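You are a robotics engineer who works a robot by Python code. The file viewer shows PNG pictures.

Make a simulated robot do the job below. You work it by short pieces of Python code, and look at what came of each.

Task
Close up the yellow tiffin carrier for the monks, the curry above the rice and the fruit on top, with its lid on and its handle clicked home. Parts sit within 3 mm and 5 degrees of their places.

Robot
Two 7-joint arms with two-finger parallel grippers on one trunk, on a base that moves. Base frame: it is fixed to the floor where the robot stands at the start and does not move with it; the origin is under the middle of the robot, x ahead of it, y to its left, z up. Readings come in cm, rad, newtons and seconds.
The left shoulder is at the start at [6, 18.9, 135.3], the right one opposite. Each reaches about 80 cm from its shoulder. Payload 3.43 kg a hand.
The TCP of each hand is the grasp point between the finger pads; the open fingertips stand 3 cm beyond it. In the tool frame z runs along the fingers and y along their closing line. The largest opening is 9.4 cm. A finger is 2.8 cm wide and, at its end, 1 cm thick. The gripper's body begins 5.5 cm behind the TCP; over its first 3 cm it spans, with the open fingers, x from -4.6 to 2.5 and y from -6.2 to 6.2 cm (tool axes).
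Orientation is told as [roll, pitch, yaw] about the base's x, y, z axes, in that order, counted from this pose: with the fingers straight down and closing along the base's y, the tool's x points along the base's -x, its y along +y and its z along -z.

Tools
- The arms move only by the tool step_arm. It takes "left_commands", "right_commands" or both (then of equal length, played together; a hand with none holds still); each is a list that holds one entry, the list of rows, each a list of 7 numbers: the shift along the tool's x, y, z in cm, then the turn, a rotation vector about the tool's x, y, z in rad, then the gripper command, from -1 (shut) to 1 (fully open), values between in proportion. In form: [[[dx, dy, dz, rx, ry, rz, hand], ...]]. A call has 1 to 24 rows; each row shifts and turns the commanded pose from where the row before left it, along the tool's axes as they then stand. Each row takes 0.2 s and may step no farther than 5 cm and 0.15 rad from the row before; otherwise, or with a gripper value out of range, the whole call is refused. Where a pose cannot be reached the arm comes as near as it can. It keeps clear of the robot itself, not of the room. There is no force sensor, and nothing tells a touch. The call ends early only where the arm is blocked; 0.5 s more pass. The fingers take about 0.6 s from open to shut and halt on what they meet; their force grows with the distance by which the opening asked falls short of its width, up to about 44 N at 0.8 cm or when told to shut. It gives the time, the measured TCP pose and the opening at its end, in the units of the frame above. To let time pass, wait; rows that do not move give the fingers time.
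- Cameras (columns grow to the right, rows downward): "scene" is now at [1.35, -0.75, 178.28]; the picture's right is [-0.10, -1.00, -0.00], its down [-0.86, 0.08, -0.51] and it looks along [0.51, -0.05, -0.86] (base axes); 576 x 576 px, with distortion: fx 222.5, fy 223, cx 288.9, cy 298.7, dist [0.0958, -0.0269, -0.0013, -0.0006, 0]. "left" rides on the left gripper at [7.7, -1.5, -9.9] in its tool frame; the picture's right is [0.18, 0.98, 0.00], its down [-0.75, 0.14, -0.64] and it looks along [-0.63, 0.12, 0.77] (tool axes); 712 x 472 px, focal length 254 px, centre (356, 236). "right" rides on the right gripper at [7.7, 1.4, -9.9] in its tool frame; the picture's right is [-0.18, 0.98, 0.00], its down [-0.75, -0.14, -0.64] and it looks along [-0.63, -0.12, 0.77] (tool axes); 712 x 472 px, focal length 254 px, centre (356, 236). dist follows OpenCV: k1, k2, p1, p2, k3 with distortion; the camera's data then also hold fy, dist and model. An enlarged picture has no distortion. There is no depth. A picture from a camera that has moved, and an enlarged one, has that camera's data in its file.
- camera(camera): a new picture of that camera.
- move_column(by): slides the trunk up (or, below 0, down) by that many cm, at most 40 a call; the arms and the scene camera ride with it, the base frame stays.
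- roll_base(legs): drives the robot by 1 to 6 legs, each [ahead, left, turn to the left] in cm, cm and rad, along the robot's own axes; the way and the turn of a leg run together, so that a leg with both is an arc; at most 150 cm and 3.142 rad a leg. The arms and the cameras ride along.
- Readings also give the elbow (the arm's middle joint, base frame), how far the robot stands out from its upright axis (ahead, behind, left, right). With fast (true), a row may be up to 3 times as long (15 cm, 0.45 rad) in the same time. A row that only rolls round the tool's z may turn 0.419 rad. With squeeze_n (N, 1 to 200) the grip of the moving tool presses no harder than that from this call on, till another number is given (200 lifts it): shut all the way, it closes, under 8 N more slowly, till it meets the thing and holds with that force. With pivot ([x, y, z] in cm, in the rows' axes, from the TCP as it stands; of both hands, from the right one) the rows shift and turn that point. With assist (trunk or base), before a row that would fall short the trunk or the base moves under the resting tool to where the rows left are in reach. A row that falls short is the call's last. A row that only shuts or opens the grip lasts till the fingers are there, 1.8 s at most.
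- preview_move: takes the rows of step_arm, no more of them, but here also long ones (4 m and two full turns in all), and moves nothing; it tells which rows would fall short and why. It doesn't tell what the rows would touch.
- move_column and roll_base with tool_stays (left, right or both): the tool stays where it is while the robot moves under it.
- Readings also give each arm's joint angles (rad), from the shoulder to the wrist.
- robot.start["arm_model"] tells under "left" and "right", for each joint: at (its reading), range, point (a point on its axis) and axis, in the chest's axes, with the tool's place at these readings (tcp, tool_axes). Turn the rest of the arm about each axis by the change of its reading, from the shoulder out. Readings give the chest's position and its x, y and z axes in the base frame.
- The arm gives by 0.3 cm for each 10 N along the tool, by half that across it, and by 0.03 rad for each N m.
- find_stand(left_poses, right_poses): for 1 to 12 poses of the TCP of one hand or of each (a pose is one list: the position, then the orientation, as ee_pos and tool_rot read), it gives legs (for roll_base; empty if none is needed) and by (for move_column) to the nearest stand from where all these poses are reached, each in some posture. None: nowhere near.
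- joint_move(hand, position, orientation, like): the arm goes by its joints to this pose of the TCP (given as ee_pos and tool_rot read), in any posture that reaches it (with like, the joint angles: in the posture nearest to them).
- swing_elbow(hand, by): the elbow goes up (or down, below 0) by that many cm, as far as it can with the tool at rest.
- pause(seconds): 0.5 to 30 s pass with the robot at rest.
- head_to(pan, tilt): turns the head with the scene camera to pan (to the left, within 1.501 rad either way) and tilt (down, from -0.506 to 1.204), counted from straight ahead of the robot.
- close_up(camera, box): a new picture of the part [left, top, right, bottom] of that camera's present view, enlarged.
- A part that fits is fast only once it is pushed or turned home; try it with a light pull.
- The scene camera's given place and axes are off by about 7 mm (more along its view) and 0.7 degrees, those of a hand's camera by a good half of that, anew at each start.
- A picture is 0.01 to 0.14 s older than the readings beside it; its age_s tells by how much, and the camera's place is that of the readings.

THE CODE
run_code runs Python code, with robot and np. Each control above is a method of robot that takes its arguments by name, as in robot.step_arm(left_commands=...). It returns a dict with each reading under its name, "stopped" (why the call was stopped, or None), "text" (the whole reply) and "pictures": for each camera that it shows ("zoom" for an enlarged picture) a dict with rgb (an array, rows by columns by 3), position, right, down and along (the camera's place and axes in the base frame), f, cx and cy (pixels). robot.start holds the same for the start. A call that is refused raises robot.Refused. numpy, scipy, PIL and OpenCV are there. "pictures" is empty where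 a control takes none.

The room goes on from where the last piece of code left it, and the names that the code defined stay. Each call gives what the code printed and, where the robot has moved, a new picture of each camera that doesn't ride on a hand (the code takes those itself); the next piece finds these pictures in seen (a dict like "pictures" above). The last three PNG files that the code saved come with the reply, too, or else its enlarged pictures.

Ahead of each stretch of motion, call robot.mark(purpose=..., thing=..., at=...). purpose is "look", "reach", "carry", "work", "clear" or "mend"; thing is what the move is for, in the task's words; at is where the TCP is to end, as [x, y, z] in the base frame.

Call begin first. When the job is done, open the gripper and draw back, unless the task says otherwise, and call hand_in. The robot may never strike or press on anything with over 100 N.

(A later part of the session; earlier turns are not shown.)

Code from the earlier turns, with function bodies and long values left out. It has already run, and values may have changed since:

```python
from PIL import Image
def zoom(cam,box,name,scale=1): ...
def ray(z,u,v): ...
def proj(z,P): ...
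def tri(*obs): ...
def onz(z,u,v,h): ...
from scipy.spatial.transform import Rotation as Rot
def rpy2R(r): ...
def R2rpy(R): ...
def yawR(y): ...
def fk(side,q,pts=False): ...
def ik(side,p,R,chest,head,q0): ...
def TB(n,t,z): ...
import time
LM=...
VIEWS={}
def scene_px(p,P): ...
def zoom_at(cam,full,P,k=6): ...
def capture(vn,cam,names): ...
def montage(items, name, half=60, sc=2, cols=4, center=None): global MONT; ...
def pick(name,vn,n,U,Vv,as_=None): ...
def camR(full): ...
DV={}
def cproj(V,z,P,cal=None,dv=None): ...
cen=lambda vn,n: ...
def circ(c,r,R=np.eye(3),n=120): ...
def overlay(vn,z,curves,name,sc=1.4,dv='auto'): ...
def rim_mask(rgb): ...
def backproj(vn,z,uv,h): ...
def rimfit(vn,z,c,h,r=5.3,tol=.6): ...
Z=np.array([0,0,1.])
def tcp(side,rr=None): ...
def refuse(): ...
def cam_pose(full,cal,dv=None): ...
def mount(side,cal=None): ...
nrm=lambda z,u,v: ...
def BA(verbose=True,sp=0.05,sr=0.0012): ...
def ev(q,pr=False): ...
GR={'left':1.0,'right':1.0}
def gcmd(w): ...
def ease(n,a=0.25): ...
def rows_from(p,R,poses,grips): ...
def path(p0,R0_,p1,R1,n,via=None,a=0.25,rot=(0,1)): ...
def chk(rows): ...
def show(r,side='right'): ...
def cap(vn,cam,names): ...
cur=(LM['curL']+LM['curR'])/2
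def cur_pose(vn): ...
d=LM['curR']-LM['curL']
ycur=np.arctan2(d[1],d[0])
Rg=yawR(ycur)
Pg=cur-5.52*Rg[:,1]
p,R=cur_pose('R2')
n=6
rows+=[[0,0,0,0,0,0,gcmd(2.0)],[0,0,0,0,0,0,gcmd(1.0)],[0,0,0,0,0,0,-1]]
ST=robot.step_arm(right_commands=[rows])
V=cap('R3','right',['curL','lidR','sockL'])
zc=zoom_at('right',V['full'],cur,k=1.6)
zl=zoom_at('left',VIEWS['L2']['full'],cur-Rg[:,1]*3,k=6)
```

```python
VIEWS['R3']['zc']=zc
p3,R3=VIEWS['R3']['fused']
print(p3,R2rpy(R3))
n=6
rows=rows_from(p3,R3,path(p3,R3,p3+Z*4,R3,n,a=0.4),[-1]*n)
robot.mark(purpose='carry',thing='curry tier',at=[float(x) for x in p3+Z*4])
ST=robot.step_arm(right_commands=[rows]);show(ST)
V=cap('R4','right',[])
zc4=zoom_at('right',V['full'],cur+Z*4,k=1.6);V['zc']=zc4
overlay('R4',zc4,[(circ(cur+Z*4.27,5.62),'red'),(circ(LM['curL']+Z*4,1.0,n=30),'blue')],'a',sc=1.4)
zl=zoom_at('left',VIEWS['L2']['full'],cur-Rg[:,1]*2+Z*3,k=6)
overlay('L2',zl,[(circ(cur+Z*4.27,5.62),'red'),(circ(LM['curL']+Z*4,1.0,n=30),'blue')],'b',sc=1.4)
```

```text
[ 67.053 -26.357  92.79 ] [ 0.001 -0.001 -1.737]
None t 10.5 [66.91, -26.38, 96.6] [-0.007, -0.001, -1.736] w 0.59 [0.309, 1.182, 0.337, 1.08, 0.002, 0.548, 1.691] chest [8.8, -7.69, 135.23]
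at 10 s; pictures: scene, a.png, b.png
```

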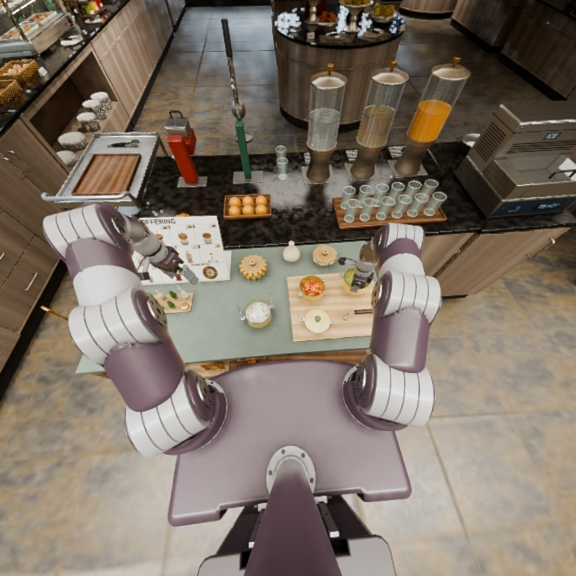

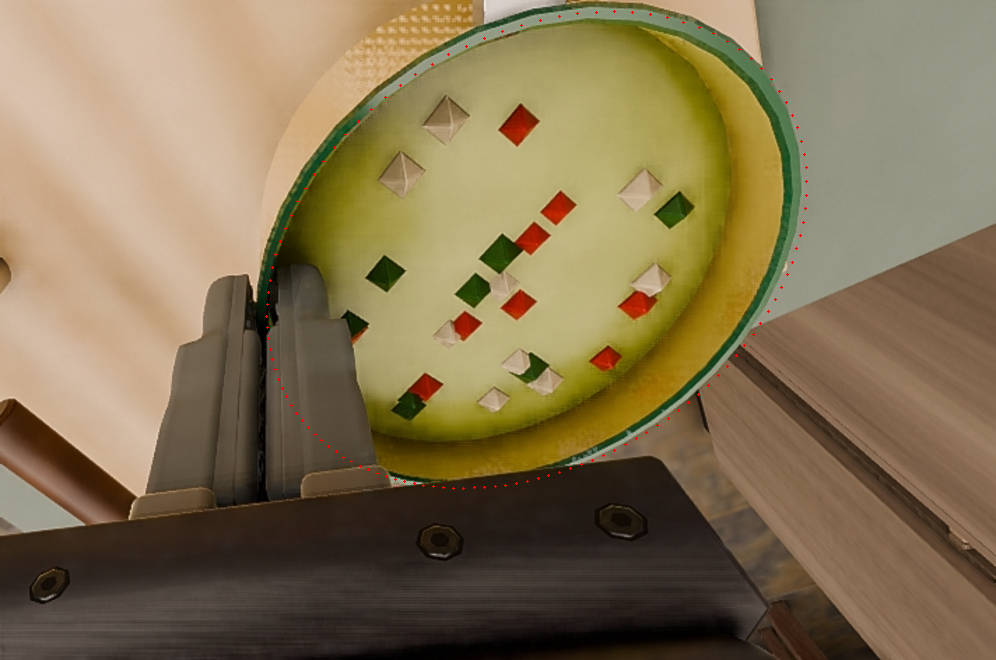

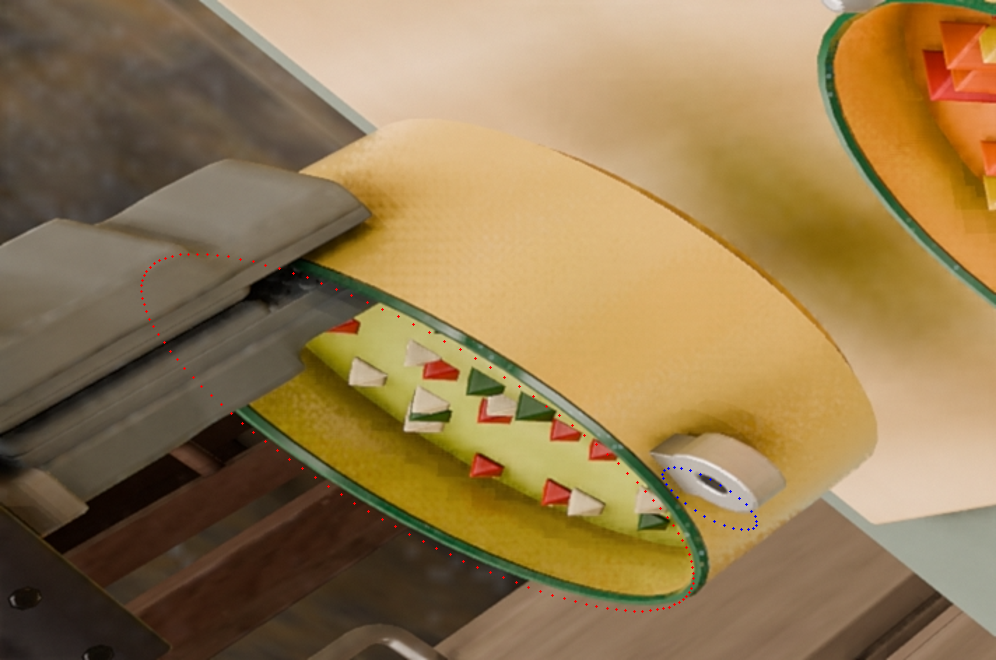

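```python
def frame(B,A):
    x=np.array(B,float)-A;x[2]=0;x/=np.linalg.norm(x);return (np.array(A)+B)/2,np.array([x,np.cross(Z,x),Z]).T
def inv(T): return (-T[1].T@T[0],T[1].T)
def mul(A,B): return (A[0]+A[1]@B[0],A[1]@B[1])
HT=mul(inv((p3,R3)),frame(LM['curL'],LM['curR']));print('in hand',HT)
cR,RRod=frame(LM['Btip'],LM['Atip']);print(cR,np.degrees(np.arctan2(RRod[1,0],RRod[0,0])))
def hand_for(zlug,HT,off=np.zeros(3),dyaw=0): return mul((np.r_[cR[:2],zlug]+off,Rot.from_euler('z',dyaw).as_matrix()@RRod),inv(HT))
p4,R4=VIEWS['R4']['fused']
P1,R1_=hand_for(108.6,HT);print(P1,R2rpy(R1_))
n=22
ps=path(p4,R4,P1,R1_,n,via=[p4+Z*12,np.r_[(p4[:2]+P1[:2])/2,114],P1+np.array([3,-7,1.5])],a=0.3,rot=(0.1,0.9))
for (p,R) in ps[::2]:
    c=mul((p,R),HT)[0];print(c,'dist to rod A',np.linalg.norm((c-LM['Atip'])[:2]).round(1),'bottom',(c[2]-5.2).round(1))
rows=rows_from(p4,R4,ps,[-1]*n);chk(rows)
print(robot.preview_move(right_commands=[rows])['text'])
```

```text
in hand (array([-0.025,  5.507,  2.005]), array([[ 1.   ,  0.002, -0.001],
       [ 0.002, -1.   ,  0.001],
       [-0.001, -0.001, -1.   ]]))
[ 50.31   13.821 102.32 ] 125.59627478536231
[ 45.823  10.626 110.602] [ 0.001 -0.001 -0.947]
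[ 72.391 -27.283  94.793] dist to rod A 39.8 bottom 89.6
[ 72.26  -27.053  96.709] dist to rod A 39.6 bottom 91.5
[ 71.437 -25.471 100.171] dist to rod A 37.8 bottom 95.0
[ 69.332 -21.12  104.042] dist to rod A 32.9 bottom 98.8
[ 66.403 -15.471 106.84 ] dist to rod A 26.6 bottom 101.6
[ 63.165  -9.489 108.596] dist to rod A 19.8 bottom 103.4
[ 59.748  -3.379 109.563] dist to rod A 12.8 bottom 104.4
[ 56.236   2.773 109.841] dist to rod A 5.8 bottom 104.6
[ 53.055   8.371 109.518] dist to rod A 1.3 bottom 104.3
[ 51.209  11.875 108.994] dist to rod A 4.8 bottom 103.8
[ 50.405  13.603 108.646] dist to rod A 6.7 bottom 103.4
rows 22 max step 3.2 max turn 0.064
every row is in reach
at 10 s; pictures: scene
```

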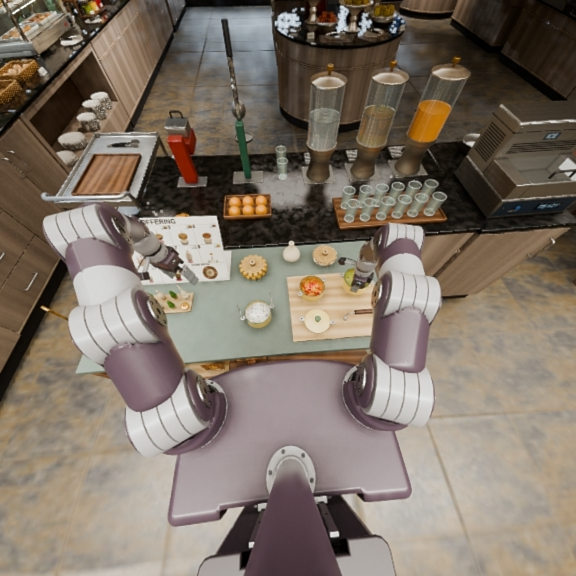

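```python
robot.mark(purpose='carry',thing='curry tier',at=[float(x) for x in P1])
ST=robot.step_arm(right_commands=[rows]);show(ST)
V=cap('R5','right',['Bbase','Btip','knob','lidL','frN'])
p5,R5=V['fused'];print(p5,R2rpy(R5))
T5=mul((p5,R5),HT)
LM['hB']=T5[0]+T5[1][:,0]*6.9;LM['hA']=T5[0]-T5[1][:,0]*6.9;print(LM['hA'],LM['hB'])
cap('L5','left',['hA','hB','Atip','Btip','Bbase','Abase'])
cap('S5','scene',['hA','hB','Bbase'])
montage([(v,n) for v in('L5','S5','R5') for n in VIEWS[v]['z']],'m1',center=cen)
Image.fromarray(np.vstack([VIEWS['L5']['full']['rgb'],VIEWS['R5']['full']['rgb']])).save('a.png')
```

```text
None t 15.9 [45.8, 10.63, 110.44] [0.008, -0.006, -0.948] w 0.59 [-0.66, 0.684, 0.415, 1.457, -0.014, 0.579, 1.887] chest [8.68, -7.59, 135.29]
[ 45.794  10.615 110.408] [ 0.007 -0.006 -0.948]
[ 54.312   8.195 108.474] [ 46.285  19.42  108.408]
at 16 s; pictures: scene, m1.png, a.png
```

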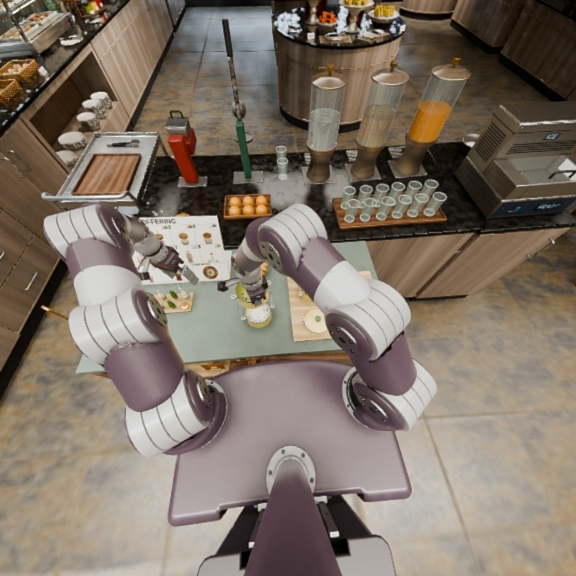

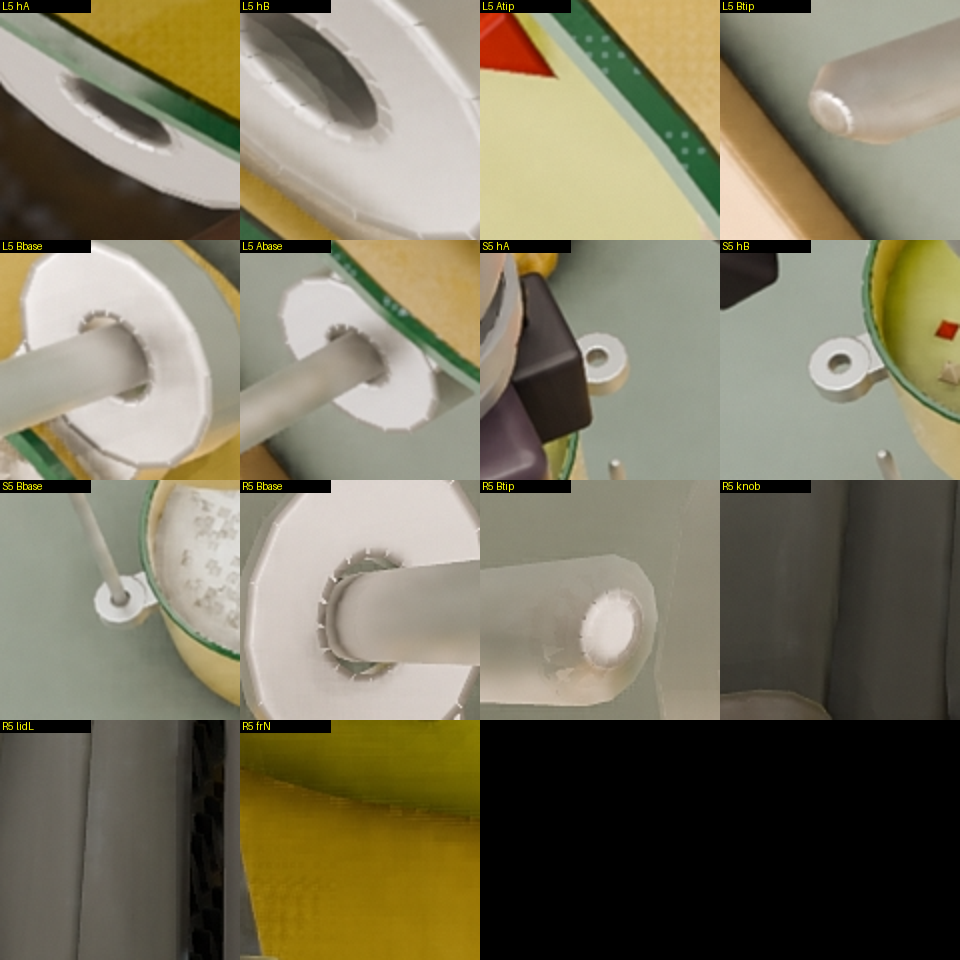

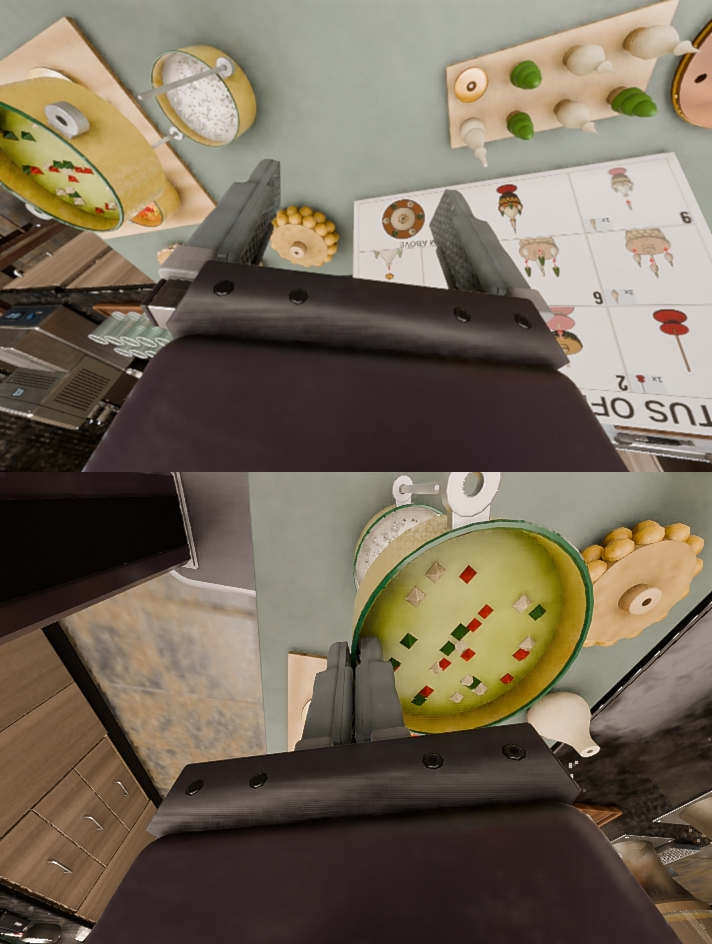

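```python
for v,n,U,V_ in [('L5','Btip',832,114),('L5','Bbase',115,356),('L5','Abase',359,355),('L5','hA',117,110),('S5','hA',597,357),('S5','hB',839,363),('S5','Bbase',120,599),('R5','Bbase',366,616),('R5','Btip',613,629)]: pick('m1',v,n,U,V_)
z=zoom_at('right',VIEWS['R5']['full'],LM['hB'],k=5);VIEWS['R5']['z']['hB']=z
montage([('L5','hB'),('R5','hB')],'m2',center=cen,half=200,sc=1,cols=2)
```

```text
at 16 s; pictures: m2.png
```

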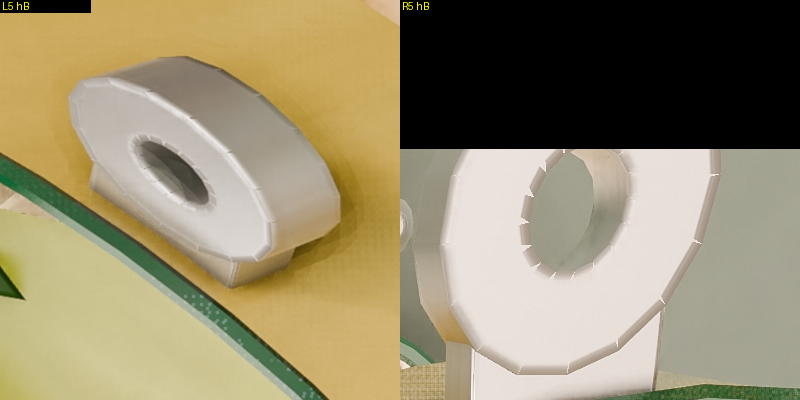

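```python
pick('m2','L5','hB',171,172);pick('m2','R5','hB',577,205)
BA()
for a,b in(('hA','Atip'),('hB','Btip')): print(a,LM[a]-LM[b],RRod.T@(LM[a]-LM[b]))
print(np.linalg.norm(LM['hA']-LM['hB']))
p5,R5=cur_pose('R5');print(p5,R2rpy(R5))
print('in hand',R5.T@(LM['hA']-p5),R5.T@(LM['hB']-p5))
```

```text
cost 54.56428570066536 n 195
left [-0.317 -0.036 -0.123] [ 1.387 -7.542  3.025] sd [0.077 0.076 0.104] [1.131 1.257 1.218]
right [-0.123  0.339  0.244] [-4.023 -0.621 -2.99 ] sd [0.039 0.043 0.081] [1.22 1.36 1.31]
scene [-0.227  0.338  0.399] [-14.857  -7.972  -5.945] sd [0.19  0.164 0.169] [1.884 2.06  1.662]
L0 [0.018 0.01  0.009] [ 0.68  -0.203  0.012]
R0 [-0.01   0.011 -0.051] [-1.096  0.79   0.819]
S0 [0.001 0.005 0.016] [ 0.098 -0.38   0.163]
L1 [-0.024 -0.032 -0.017] [-0.571  0.011 -0.811]
R1 [0.027 0.003 0.03 ] [ 0.633 -0.402 -1.131]
S1 [0.005 0.01  0.   ] [ 0.123  0.3   -0.072]
L2 [-0.011 -0.03   0.004] [0.244 0.171 0.203]
R2 [ 0.015 -0.012  0.037] [-0.403 -0.157  0.225]
S2 [ 0.011 -0.011  0.007] [-0.12   0.234  0.264]
R5 [-0.04   0.014 -0.015] [ 0.221 -0.151  0.074]
L5 [0.024 0.034 0.005] [-0.564  0.05   0.146]
S5 [-0.021 -0.001 -0.03 ] [-0.141  0.32  -0.004]
Abase [54.362  8.162 89.841] [0.052 0.053 0.086]
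Atip [ 54.364   8.16  102.354] [0.051 0.052 0.084]
Bbase [46.344 19.377 89.849] [0.064 0.063 0.086]
Btip [ 46.357  19.366 102.357] [0.063 0.063 0.085]
curL [ 73.625 -20.521  90.837] [0.049 0.048 0.089]
curR [ 71.3   -34.104  90.831] [0.051 0.053 0.089]
frF [ 72.113 -12.905  90.841] [0.05  0.053 0.09 ]
frN [62.31  -3.208 90.837] [0.048 0.05  0.088]
hA [ 54.303   8.239 108.528] [0.057 0.07  0.091]
hB [ 46.097  19.313 108.463] [0.063 0.063 0.087]
knob [ 52.264 -12.634  89.236] [0.04  0.039 0.085]
lidL [51.894 -5.737 86.835] [0.044 0.043 0.085]
lidR [ 52.681 -19.499  86.834] [0.04  0.039 0.085]
sockL [ 55.714 -24.748  87.832] [0.047 0.046 0.092]
sockR [ 59.357 -38.048  87.833] [0.059 0.054 0.092]
rod gap 13.786433750222912
big residuals (cm): {('S1', 'sockR'): array([-0.08,  0.04]), ('tool', 1): array([0.02, 0.06])}
hA [-0.061  0.079  6.173] [0.1   0.003 6.173]
hB [-0.261 -0.053  6.106] [0.109 0.243 6.106]
13.783545289079273
[ 45.757  10.631 110.392] [ 0.007 -0.006 -0.948]
in hand [-6.919  5.531  1.943] [6.863 5.329 1.928]
at 16 s; pictures: none, as the robot has not moved
```

```python
def inhand(p,R,B,A,up):
    x=np.array(B)-A;x/=np.linalg.norm(x);y=np.cross(up,x);y/=np.linalg.norm(y)
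    return mul(inv((p,R)),((np.array(A)+B)/2,np.array([x,y,np.cross(x,y)]).T))
HT=inhand(p5,R5,LM['hB'],LM['hA'],-R5[:,2]);print(HT)
cR,RRod=frame(LM['Btip'],LM['Atip'])
P1,R1_=hand_for(103.8,HT);print(P1,R2rpy(R1_))
n=7
rows=rows_from(p5,R5,path(p5,R5,P1,R1_,n,via=[P1+Z*3.5],a=0.4,rot=(0,.6)),[-1]*n);chk(rows)
robot.mark(purpose='carry',thing='curry tier',at=[float(x) for x in P1])
ST=robot.step_arm(right_commands=[rows]);show(ST)
def look_lugs(k,HT,pre='h',half=60,sc=2):
    V=cap('R%d'%k,'right',[])
    T=mul(V['fused'],HT);a,b=pre+'A%d'%k,pre+'B%d'%k
    LM[b]=T[0]+T[1][:,0]*6.895;LM[a]=T[0]-T[1][:,0]*6.895;print('pred',LM[a],LM[b],V['fused'][0],R2rpy(V['fused'][1]))
    cap('R%d'%k,'right',[b,'Bbase']);cap('L%d'%k,'left',[a,b,'Btip','Bbase','Abase']);cap('S%d'%k,'scene',[a,b,'Bbase'])
    montage([('L%d'%k,x) for x in(a,'Btip','Bbase','Abase')]+[('S%d'%k,x) for x in(a,b,'Bbase')]+[('R%d'%k,'Bbase')],'m1',center=cen)
    montage([('L%d'%k,b),('R%d'%k,b)],'m2',center=cen,half=200,sc=1,cols=2)
look_lugs(6,HT)
```

```text
(array([-0.028,  5.43 ,  1.936]), array([[ 1.   , -0.015, -0.001],
       [-0.015, -1.   ,  0.   ],
       [-0.001,  0.   , -1.   ]]))
[ 45.879  10.696 105.735] [ 0.    -0.001 -0.965]
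rows 7 max step 1.11 max turn 0.007
None t 17.7 [45.92, 10.66, 105.82] [0.001, -0.007, -0.963] w 0.59 [-0.656, 0.799, 0.438, 1.389, -0.009, 0.513, 1.894] chest [8.69, -7.58, 135.29]
pred [ 54.481   8.137 103.942] [ 46.449  19.346 103.861] [ 45.981  10.677 105.836] [ 0.    -0.007 -0.964]
at 18 s; pictures: scene, m1.png, m2.png
```

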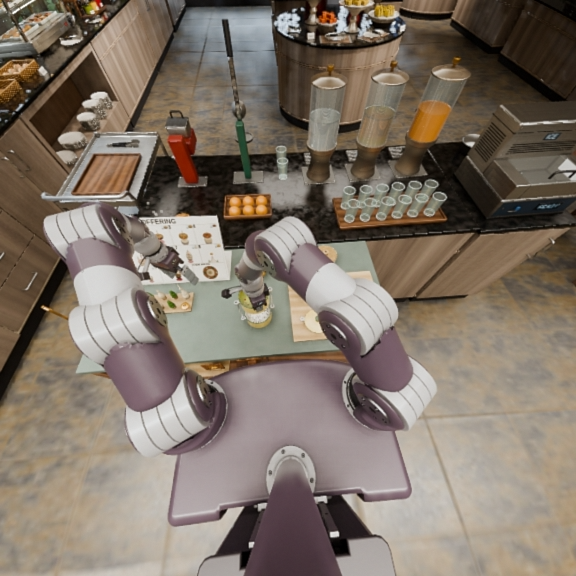

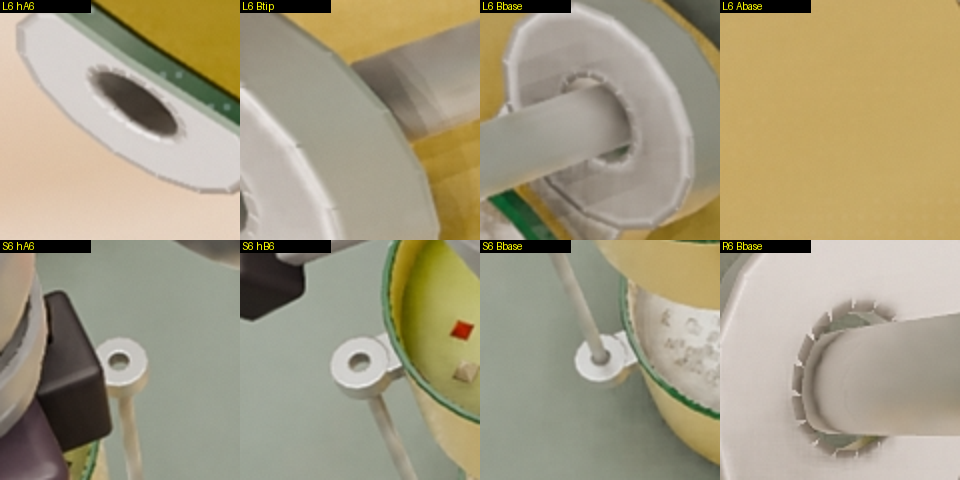

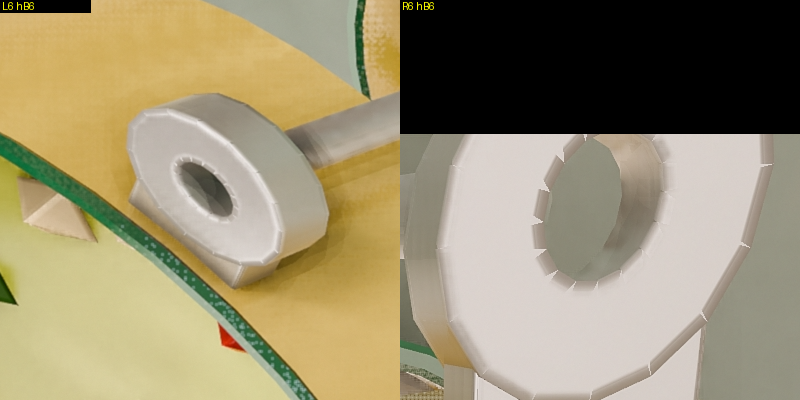

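```python
for v,n,U,V_ in [('L6','hA6',136,103),('L6','Bbase',599,120),('S6','hA6',119,361),('S6','hB6',359,362),('S6','Bbase',600,357),('R6','Bbase',853,378)]: pick('m1',v,n,U,V_)
pick('m2','L6','hB6',205,186);pick('m2','R6','hB6',602,204)
t0=time.time();BA(False);print(time.time()-t0)
def report(k,pre='h'):
    for a,b in((pre+'A%d'%k,'Atip'),(pre+'B%d'%k,'Btip')): print(a,LM[a],LM[a]-LM[b],RRod.T@(LM[a]-LM[b]))
    print(np.linalg.norm(LM[pre+'A%d'%k]-LM[pre+'B%d'%k]))
    p,R=cur_pose('R%d'%k);print(p,R2rpy(R))
    print('in hand',R.T@(LM[pre+'A%d'%k]-p),R.T@(LM[pre+'B%d'%k]-p))
    return p,R
p6,R6=report(6)
```

```text
5.286663293838501
hA6 [ 54.465   8.177 103.802] [0.072 0.041 1.438] [-0.009 -0.083  1.438]
hB6 [ 46.399  19.355 103.759] [0.001 0.016 1.391] [ 0.013 -0.01   1.391]
13.784515990250734
[ 45.904  10.7   105.796] [ 0.001 -0.007 -0.964]
in hand [-6.943  5.59   2.043] [6.839 5.344 1.994]
at 18 s; pictures: none, as the robot has not moved
```

```python
HT=inhand(p6,R6,LM['hB6'],LM['hA6'],-R6[:,2])
cR,RRod=frame(LM['Btip'],LM['Atip'])
P1,R1_=hand_for(101.0,HT);print(P1,R2rpy(R1_))
n=6
rows=rows_from(p6,R6,path(p6,R6,P1,R1_,n,via=[P1+Z*2.4],a=0.3,rot=(0,.3)),[-1]*n);chk(rows)
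robot.mark(purpose='carry',thing='curry tier',at=[float(x) for x in P1])
ST=robot.step_arm(right_commands=[rows]);show(ST)
look_lugs(7,HT)
zl=zoom_at('left',VIEWS['L7']['full'],np.r_[cR[:2],96],k=2.6);Image.fromarray(zl['rgb']).save('a.png')
```

```text
[ 45.855  10.691 103.018] [ 0.    -0.004 -0.969]
rows 6 max step 0.66 max turn 0.004
None t 19.1 [45.85, 10.8, 103.01] [0.004, 0.0, -0.97] w 0.59 [-0.654, 0.866, 0.454, 1.353, -0.003, 0.464, 1.895] chest [8.68, -7.58, 135.29]
pred [ 54.404   8.226 100.972] [ 46.413  19.465 101.009] [ 45.86   10.798 102.986] [ 0.004 -0.001 -0.971]
at 19 s; pictures: scene, m1.png, m2.png, a.png
```

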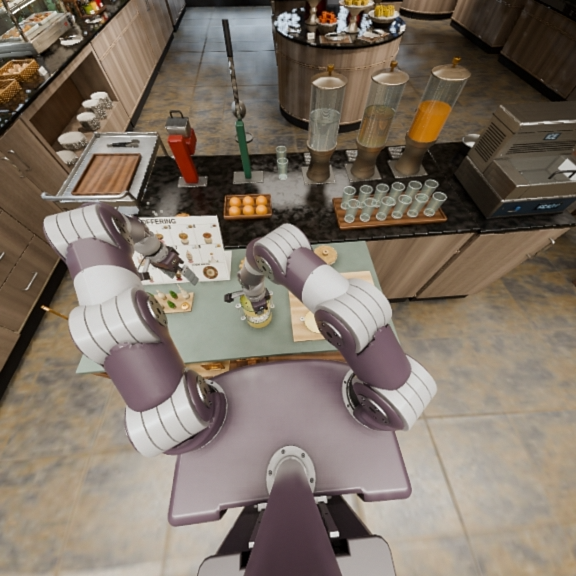

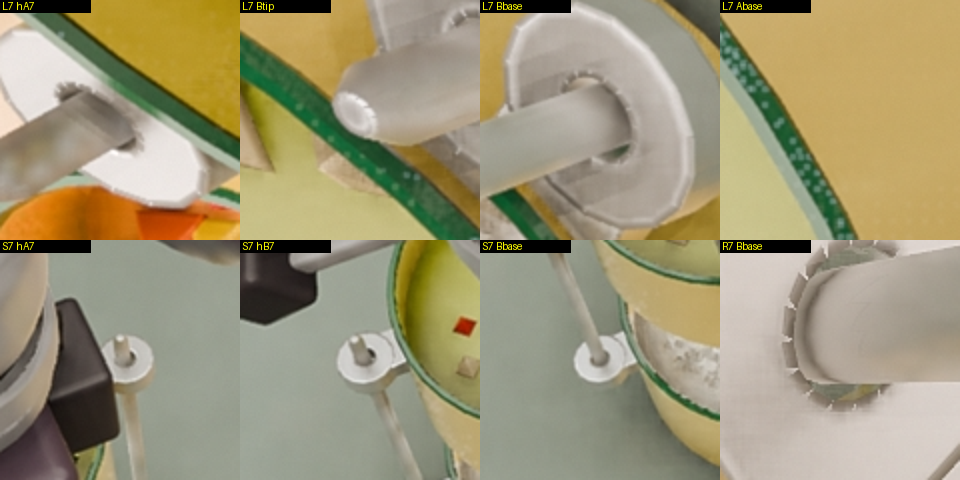

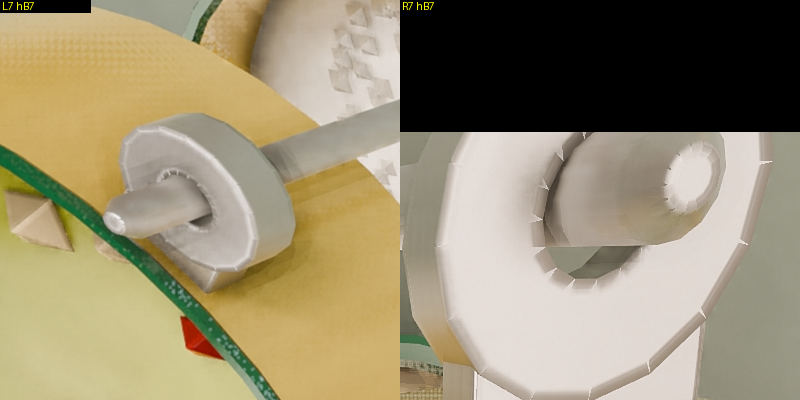

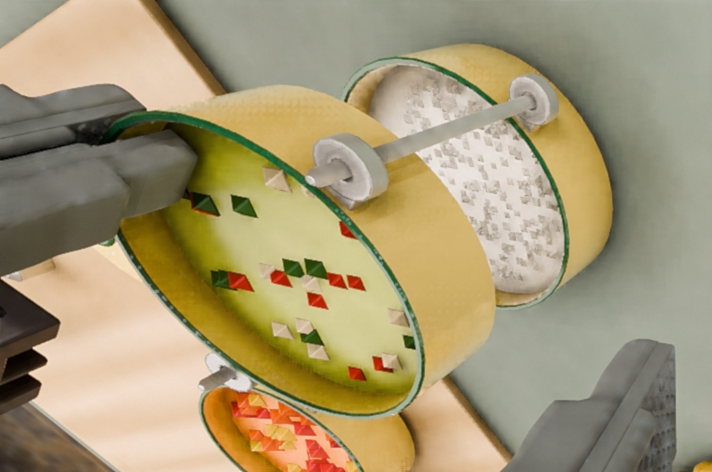

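```python
for v,n,U,V_ in [('L7','hA7',97,117),('L7','Bbase',599,118),('L7','Btip',354,116),('S7','hA7',127,358),('S7','hB7',364,357),('S7','Bbase',599,357),('R7','Bbase',845,325)]: pick('m1',v,n,U,V_)
pick('m2','L7','hB7',187,199);pick('m2','R7','hB7',602,202);pick('m2','R7','hB7',693,179,as_='Btip')
BA(False);p7,R7=report(7)
c7=(LM['hA7']+LM['hB7'])/2;rice=(LM['Abase']+LM['Bbase'])/2;print(c7,rice)
z=zoom_at('left',VIEWS['L7']['full'],np.r_[cR[:2],95]+np.array([1,5,0]),k=4)
overlay('L7',z,[(circ(c7+Z*.27,5.62),'red'),(circ(c7-Z*4.4,5.7),'blue'),(circ(c7-Z*4.9,5.7),'cyan'),(circ(rice+Z*.27,5.62),'red'),(circ(rice-Z*4.4,5.7),'blue'),(circ(rice-Z*4.9,5.7),'cyan')],'a',sc=1.6)
```

```text
hA7 [ 54.407   8.033 100.974] [ 0.018 -0.138 -1.399] [-0.123  0.065 -1.399]
hB7 [ 46.421  19.344 101.054] [ 0.036 -0.04  -1.329] [-0.054 -0.006 -1.329]
13.846996670965293
[ 45.885  10.687 102.952] [ 0.005 -0.001 -0.971]
in hand [-7.001  5.525  2.012] [6.844 5.321 1.916]
[ 50.414  13.688 101.014] [50.377 13.784 89.865]
at 19 s; pictures: a.png
```

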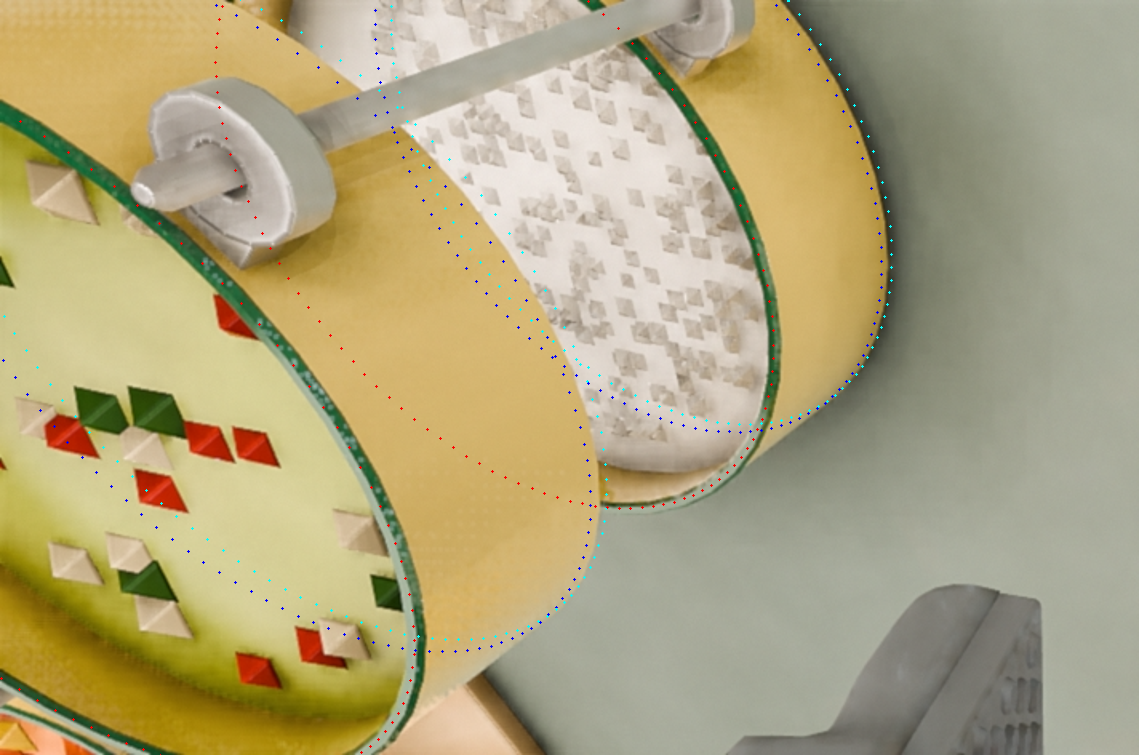

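```python
cR,RRod=frame(LM['Btip'],LM['Atip'])
P1,R1_=hand_for(94.75,HT);print(P1,R2rpy(R1_))
n=10
rows=rows_from(p7,R7,path(p7,R7,P1,R1_,n,a=0.45),[-1]*n);chk(rows)
robot.mark(purpose='carry',thing='curry tier',at=[float(x) for x in P1])
ST=robot.step_arm(right_commands=[rows]);show(ST)
look_lugs(8,HT)
z=zoom_at('left',VIEWS['L8']['full'],np.r_[cR[:2],92]+np.array([0,3,0]),k=4);Image.fromarray(z['rgb']).resize((1068,708),Image.BICUBIC).save('a.png')
```

```text
[45.847 10.73  96.768] [ 0.    -0.004 -0.969]
rows 10 max step 1.11 max turn 0.001
None t 21.4 [45.87, 10.72, 96.89] [-0.002, -0.001, -0.972] w 0.59 [-0.658, 1.045, 0.456, 1.227, -0.003, 0.414, 1.899] chest [8.68, -7.6, 135.29]
pred [54.397  8.196 94.882] [46.421 19.446 94.909] [45.866 10.788 96.926] [-0.002 -0.002 -0.972]
at 21 s; pictures: scene, m1.png, m2.png, a.png
```

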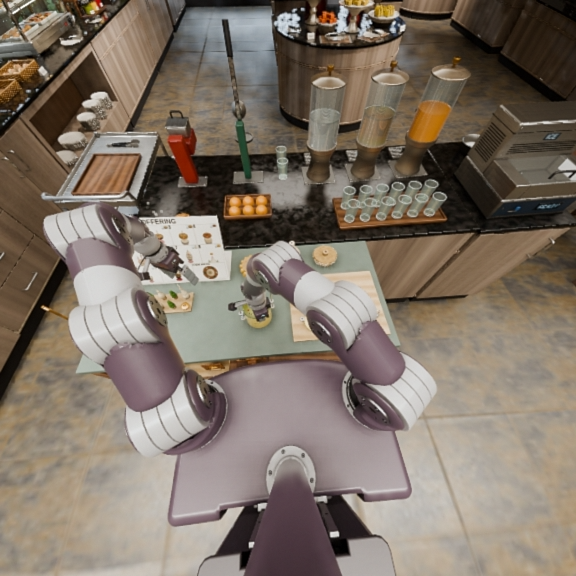

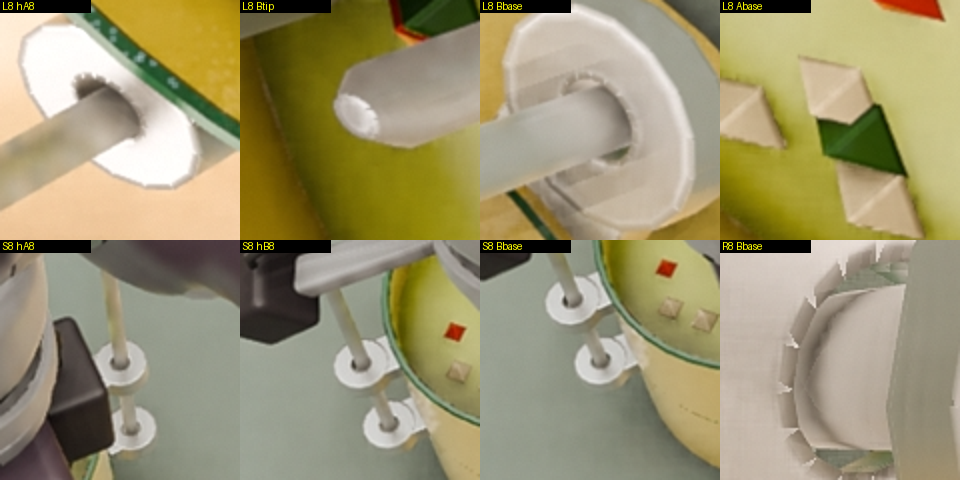

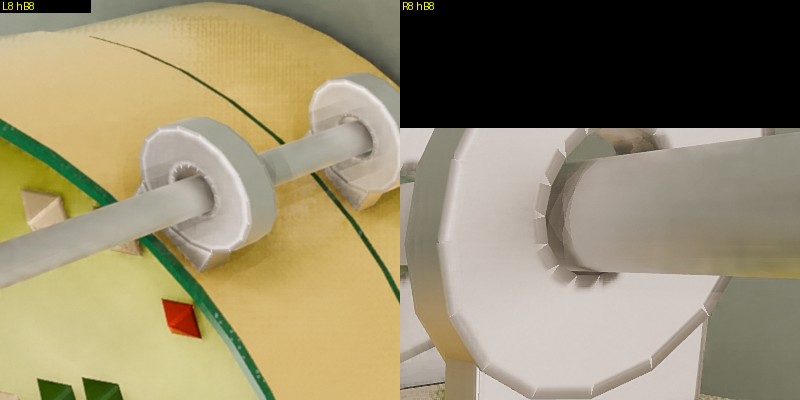

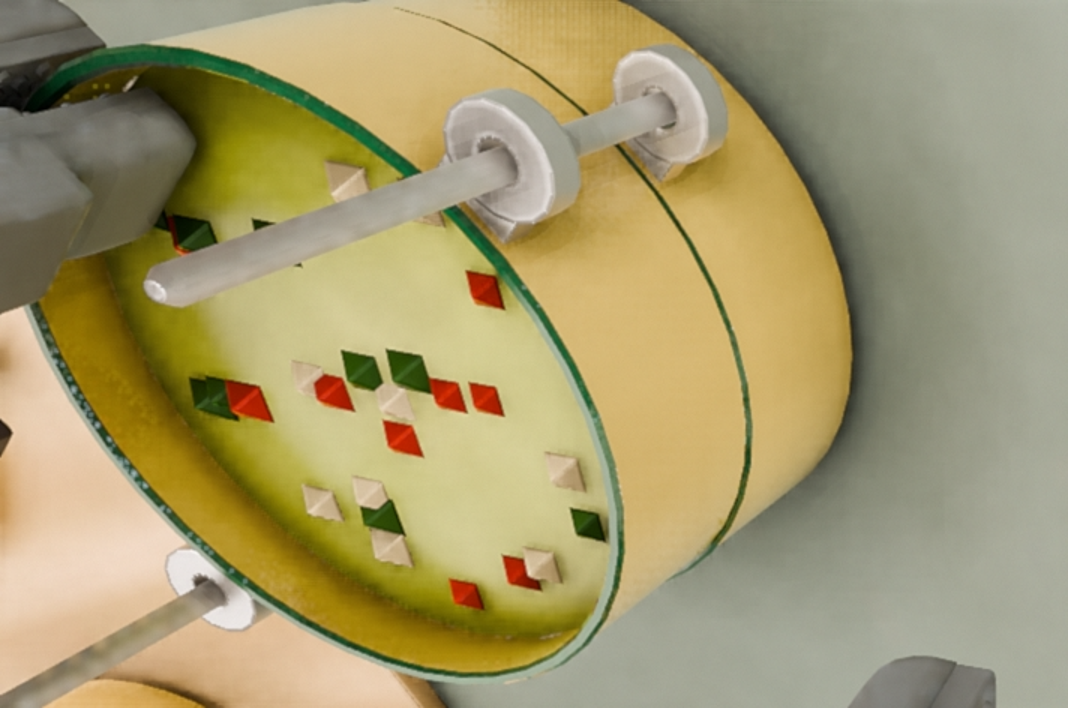

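```python
for v,n,U,V_ in [('L8','hA8',110,106),('L8','Bbase',599,118),('L8','Btip',356,117),('S8','hA8',120,363),('S8','hB8',360,363),('S8','Bbase',599,359)]: pick('m1',v,n,U,V_)
pick('m1','S8','hA8',129,426,as_='Abase')
pick('m2','L8','hB8',195,189);pick('m2','R8','hB8',603,199)
BA(False);p8,R8=report(8)
fr=(LM['frN']+LM['frF'])/2;d=LM['frF']-LM['frN'];yfr=np.arctan2(d[1],d[0]);Rg=yawR(yfr)
Pg=fr-5.52*Rg[:,1];Pg[2]=fr[2]+0.27-1.35+3;print(Pg,yfr)
g=gcmd(2.2)
robot.mark(purpose='clear',thing='curry tier',at=[float(x) for x in p8+Z*3.5])
rows=[[0,0,0,0,0,0,gcmd(1.2)],[0,0,0,0,0,0,g]]+rows_from(p8,R8,[(p8+Z*h,R8) for h in(0.4,1.3,2.4,3.5)],[g]*4)
ST=robot.step_arm(right_commands=[rows]);show(ST)
p,R=tcp('right');Ppre=Pg+Z*5
n=13
ps=path(p,R,Ppre,Rg,n,via=[p+Z*8+np.array([-1,-2,0]),Ppre+Z*10+np.array([-6,3,0])],a=0.3)
for P,_ in ps: print(P,np.linalg.norm((P-LM['Atip'])[:2]).round(1))
rows=rows_from(p,R,ps,[g]*n);chk(rows)
robot.mark(purpose='reach',thing='fruit tier',at=[float(x) for x in Ppre])
ST=robot.step_arm(right_commands=[rows]);show(ST)
V=cap('R9','right',['frN','frF','lidL','lidR','sockL'])
montage([('R9',n) for n in V['z']],'m2',center=cen,half=120,sc=1)
zf=zoom_at('right',V['full'],fr,k=2.0)
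overlay('R9',zf,[(circ(fr+Z*.27,5.62),'red'),(circ(fr-Z*1.6,5.5),'blue'),(np.array([Pg-Z*3+Rg@[x,y,0] for x in np.linspace(-1.4,1.4,12) for y in(0.9,1.9)]),'cyan')],'a',sc=1.5)
```

```text
hA8 [54.299  8.14  94.848] [-0.116 -0.03  -7.526] [ 0.043  0.111 -7.526]
hB8 [46.329 19.414 94.883] [-0.086  0.028 -7.502] [ 0.073  0.054 -7.502]
13.806230142541098
[45.767 10.763 96.899] [-0.003 -0.001 -0.972]
in hand [-6.973  5.574  2.045] [6.831 5.347 1.991]
[ 63.36  -11.978  92.773] -0.7808293843170668
None t 23.4 [45.85, 10.83, 100.26] [-0.004, -0.003, -0.972] w 2.21 [-0.656, 0.946, 0.456, 1.293, -0.003, 0.449, 1.897] chest [8.63, -7.61, 135.29]
[ 45.807  10.696 100.717] 9.0
[ 45.857  10.072 102.001] 8.8
[ 46.457   8.496 103.672] 8.0
[ 47.908   5.835 105.058] 6.9
[ 49.887   2.753 105.726] 7.1
[ 52.044  -0.285 105.76 ] 8.8
[ 54.301  -3.21  105.277] 11.4
[ 56.616  -5.962 104.3  ] 14.3
[ 58.943  -8.451 102.794] 17.2
[ 60.981 -10.335 100.934] 19.6
[ 62.354 -11.38   99.283] 21.1
[ 63.118 -11.851  98.165] 21.8
[ 63.36  -11.978  97.773] 22.0
rows 13 max step 3.73 max turn 0.021
None t 26.5 [63.29, -12.04, 97.94] [0.001, 0.007, -0.776] w 2.21 [-0.002, 1.059, 0.426, 1.173, 0.016, 0.483, 1.03] chest [8.62, -7.67, 135.2]
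at 26 s; pictures: scene, m2.png, a.png
```

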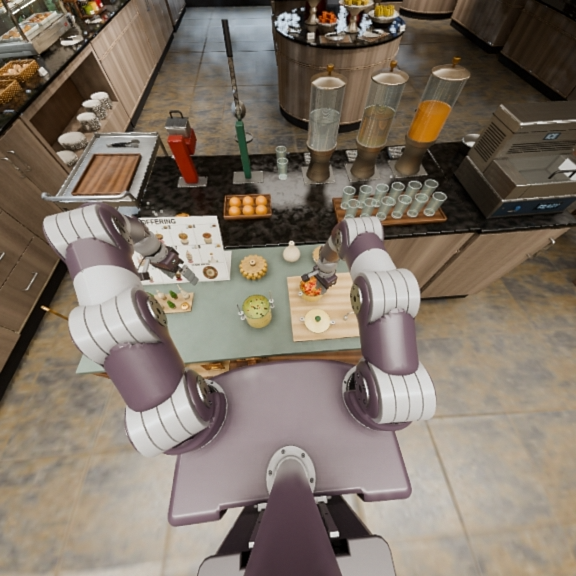

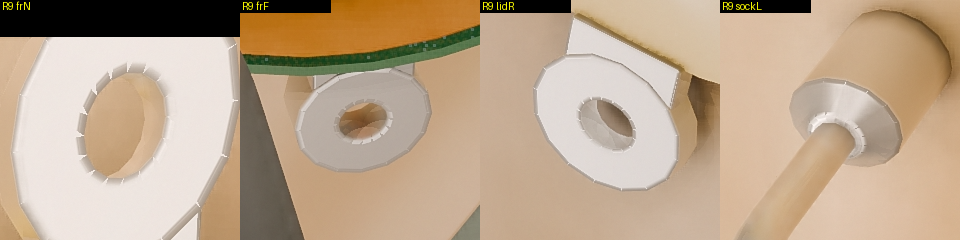

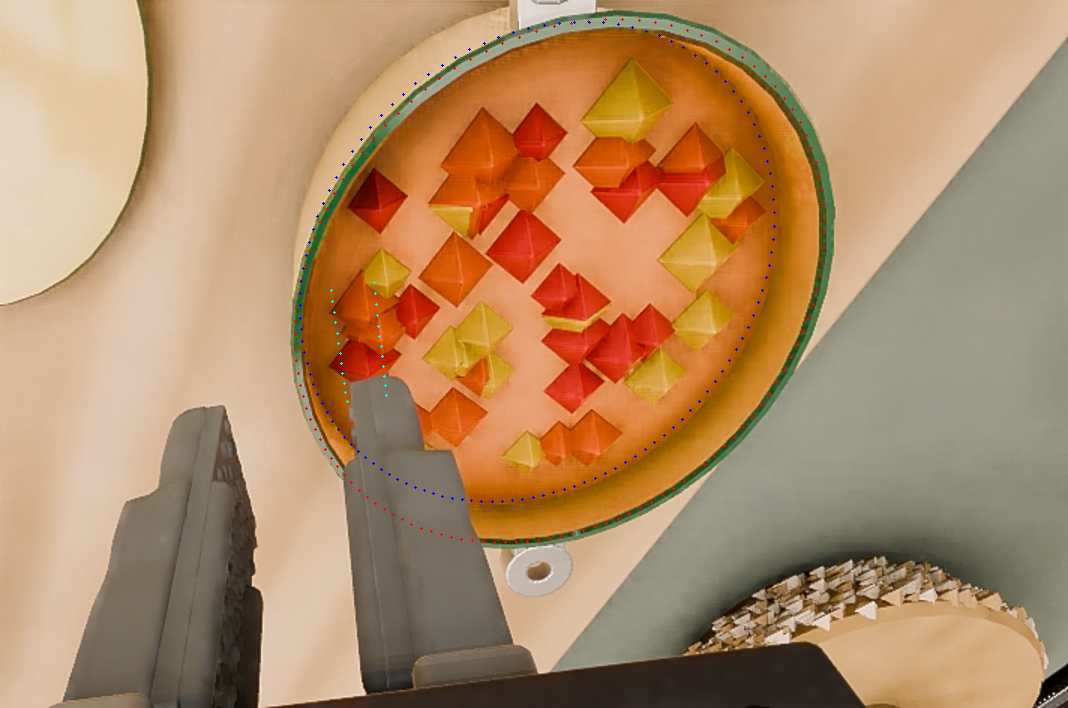

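```python
for n,U,V_ in [('frN',123,124),('frF',364,122),('lidR',607,123),('sockL',846,122)]: pick('m2','R9',n,U,V_)
BA(False)
fr=(LM['frN']+LM['frF'])/2;d=LM['frF']-LM['frN'];yfr=np.arctan2(d[1],d[0]);Rg=yawR(yfr)
Pg=fr-5.52*Rg[:,1];Pg[2]=fr[2]+0.27-1.33+3;print(fr,Pg,yfr)
p,R=cur_pose('R9')
n=6
rows=rows_from(p,R,path(p,R,Pg,Rg,n,a=0.4,rot=(0,.6)),[gcmd(1.7)]*n)
rows+=[[0,0,0,0,0,0,gcmd(1.7)],[0,0,0,0,0,0,gcmd(1.0)],[0,0,0,0,0,0,-1]]
robot.mark(purpose='reach',thing='fruit tier',at=[float(x) for x in Pg])
ST=robot.step_arm(right_commands=[rows]);show(ST)
V=cap('R10','right',['frN','lidR','sockL'])
print(V['fused'][0],R2rpy(V['fused'][1]))
zc=zoom_at('right',V['full'],fr,k=1.6)
overlay('R10',zc,[(circ(fr+Z*.27,5.62),'red'),(circ(LM['frN'],1.0,n=30),'blue')],'a',sc=1.4)
montage([('R10',n) for n in V['z']],'m2',center=cen,half=200,sc=1,cols=3)
```

```text
[67.256 -8.054 90.855] [ 63.374 -11.978  92.795] -0.7799966066658787
None t 28.9 [63.62, -11.92, 92.9] [0.0, 0.001, -0.783] w 0.59 [-0.005, 1.237, 0.398, 1.037, 0.002, 0.469, 1.051] chest [8.57, -7.68, 135.2]
[ 63.565 -11.896  92.866] [-0.001  0.001 -0.782]
at 29 s; pictures: scene, a.png, m2.png
```

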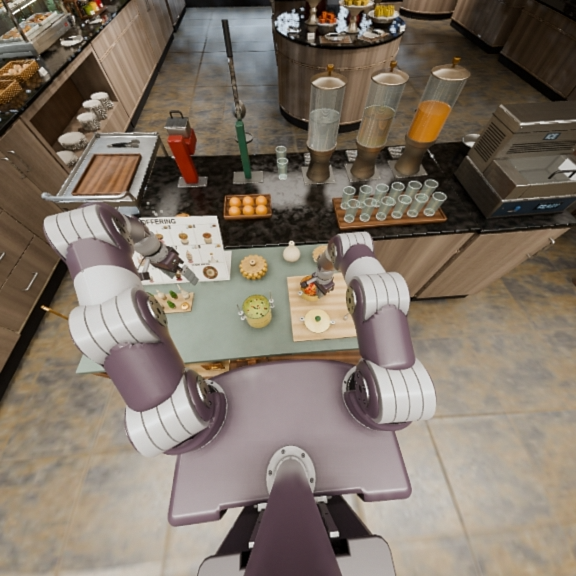

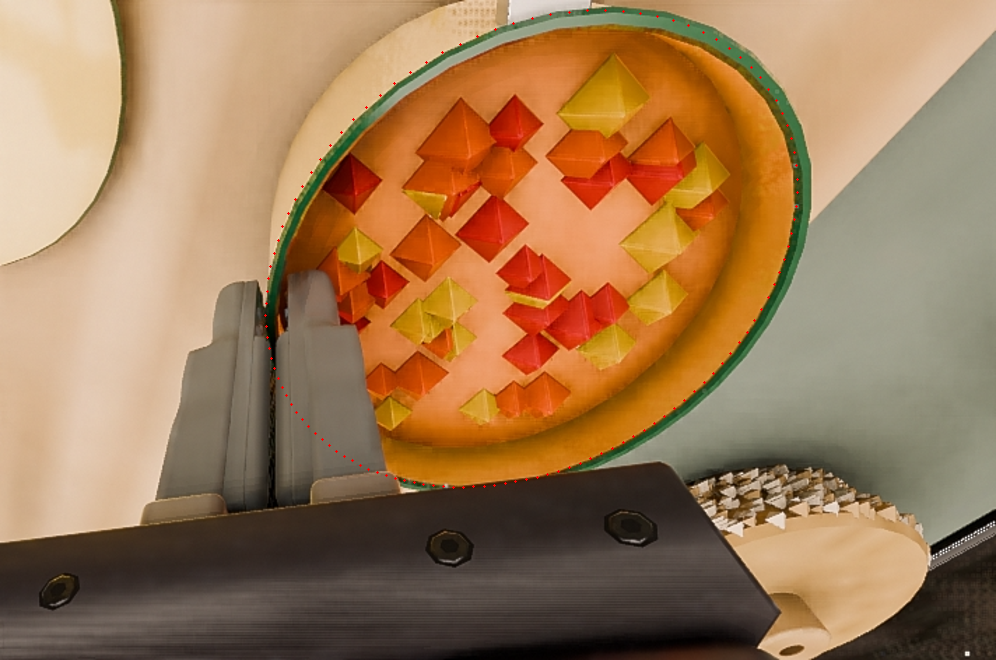

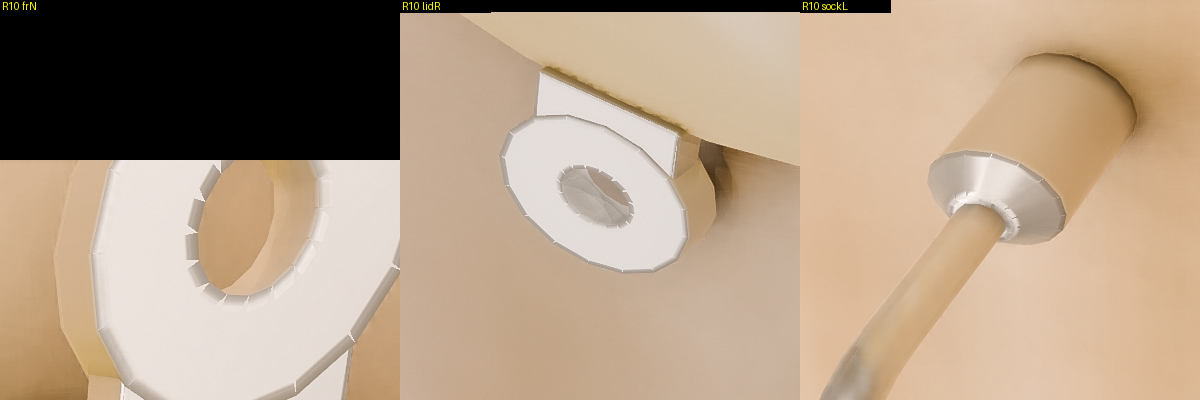

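```python
pick('m2','R10','lidR',596,196)
pick('m2','R10','frN',257,218,as_='tmp');o=VIEWS['R10']['obs'].pop('tmp')
t,Rm=mount('right');dd=Rm@np.r_[o,1];zl=VIEWS['R10']['fused'][0][2]-fr[2]
B=t+dd*(zl-t[2])/dd[2];print('lug B in hand',B)
c=np.array([B[0]-6.895,5.47,zl]);x=(B-c)/np.linalg.norm(B-c);up=np.array([0,0,-1.])
HT=(c,np.array([x,np.cross(up,x),up]).T);print(HT)
cR,RRod=frame(LM['Btip'],LM['Atip'])
p,R=VIEWS['R10']['fused']
P1,R1_=hand_for(108.6,HT);print(P1,R2rpy(R1_))
n=20
ps=path(p,R,P1,R1_,n,via=[p+Z*12,p+Z*22+np.array([-1,1,0]),P1+np.array([5,-7,1.5])],a=0.35,rot=(0.2,0.9))
for (P,Q) in ps:
    c=mul((P,Q),HT)[0];print(c,'dist to rod A',np.linalg.norm((c-LM['Atip'])[:2]).round(1),'bottom',(c[2]-5.2).round(1))
rows=rows_from(p,R,ps,[-1]*n);chk(rows)
```

```text
lug B in hand [6.846 5.649 2.011]
(array([-0.049,  5.47 ,  2.011]), array([[ 1.   ,  0.026,  0.   ],
       [ 0.026, -1.   ,  0.   ],
       [ 0.   ,  0.   , -1.   ]]))
[ 46.019  10.533 110.611] [ 0.     0.    -0.925]
[67.453 -8.052 91.077] dist to rod A 20.8 bottom 85.9
[67.451 -8.049 91.759] dist to rod A 20.8 bottom 86.6
[67.439 -8.037 92.895] dist to rod A 20.8 bottom 87.7
[67.4   -7.994 94.485] dist to rod A 20.7 bottom 89.3
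[67.296 -7.874 96.525] dist to rod A 20.6 bottom 91.3
[67.048 -7.584 98.995] dist to rod A 20.2 bottom 93.8
[ 66.565  -6.995 101.826] dist to rod A 19.4 bottom 96.6
[ 65.646  -5.866 104.6  ] dist to rod A 18.0 bottom 99.4
[ 64.283  -4.175 106.827] dist to rod A 15.8 bottom 101.6
[ 62.599  -2.068 108.355] dist to rod A 13.1 bottom 103.2
[ 60.759   0.253 109.258] dist to rod A 10.1 bottom 104.1
[ 58.865   2.663 109.693] dist to rod A 7.1 bottom 104.5
[ 56.963   5.103 109.794] dist to rod A 4.0 bottom 104.6
[ 55.208   7.377 109.668] dist to rod A 1.1 bottom 104.5
[ 53.739   9.302 109.434] dist to rod A 1.3 bottom 104.2
[ 52.542  10.889 109.175] dist to rod A 3.3 bottom 104.0
[ 51.604  12.153 108.938] dist to rod A 4.9 bottom 103.7
[ 50.942  13.058 108.754] dist to rod A 6.0 bottom 103.6
[ 50.548  13.603 108.639] dist to rod A 6.7 bottom 103.4
[ 50.418  13.785 108.6  ] dist to rod A 6.9 bottom 103.4
rows 20 max step 3.18 max turn 0.016
at 29 s; pictures: none, as the robot has not moved
```

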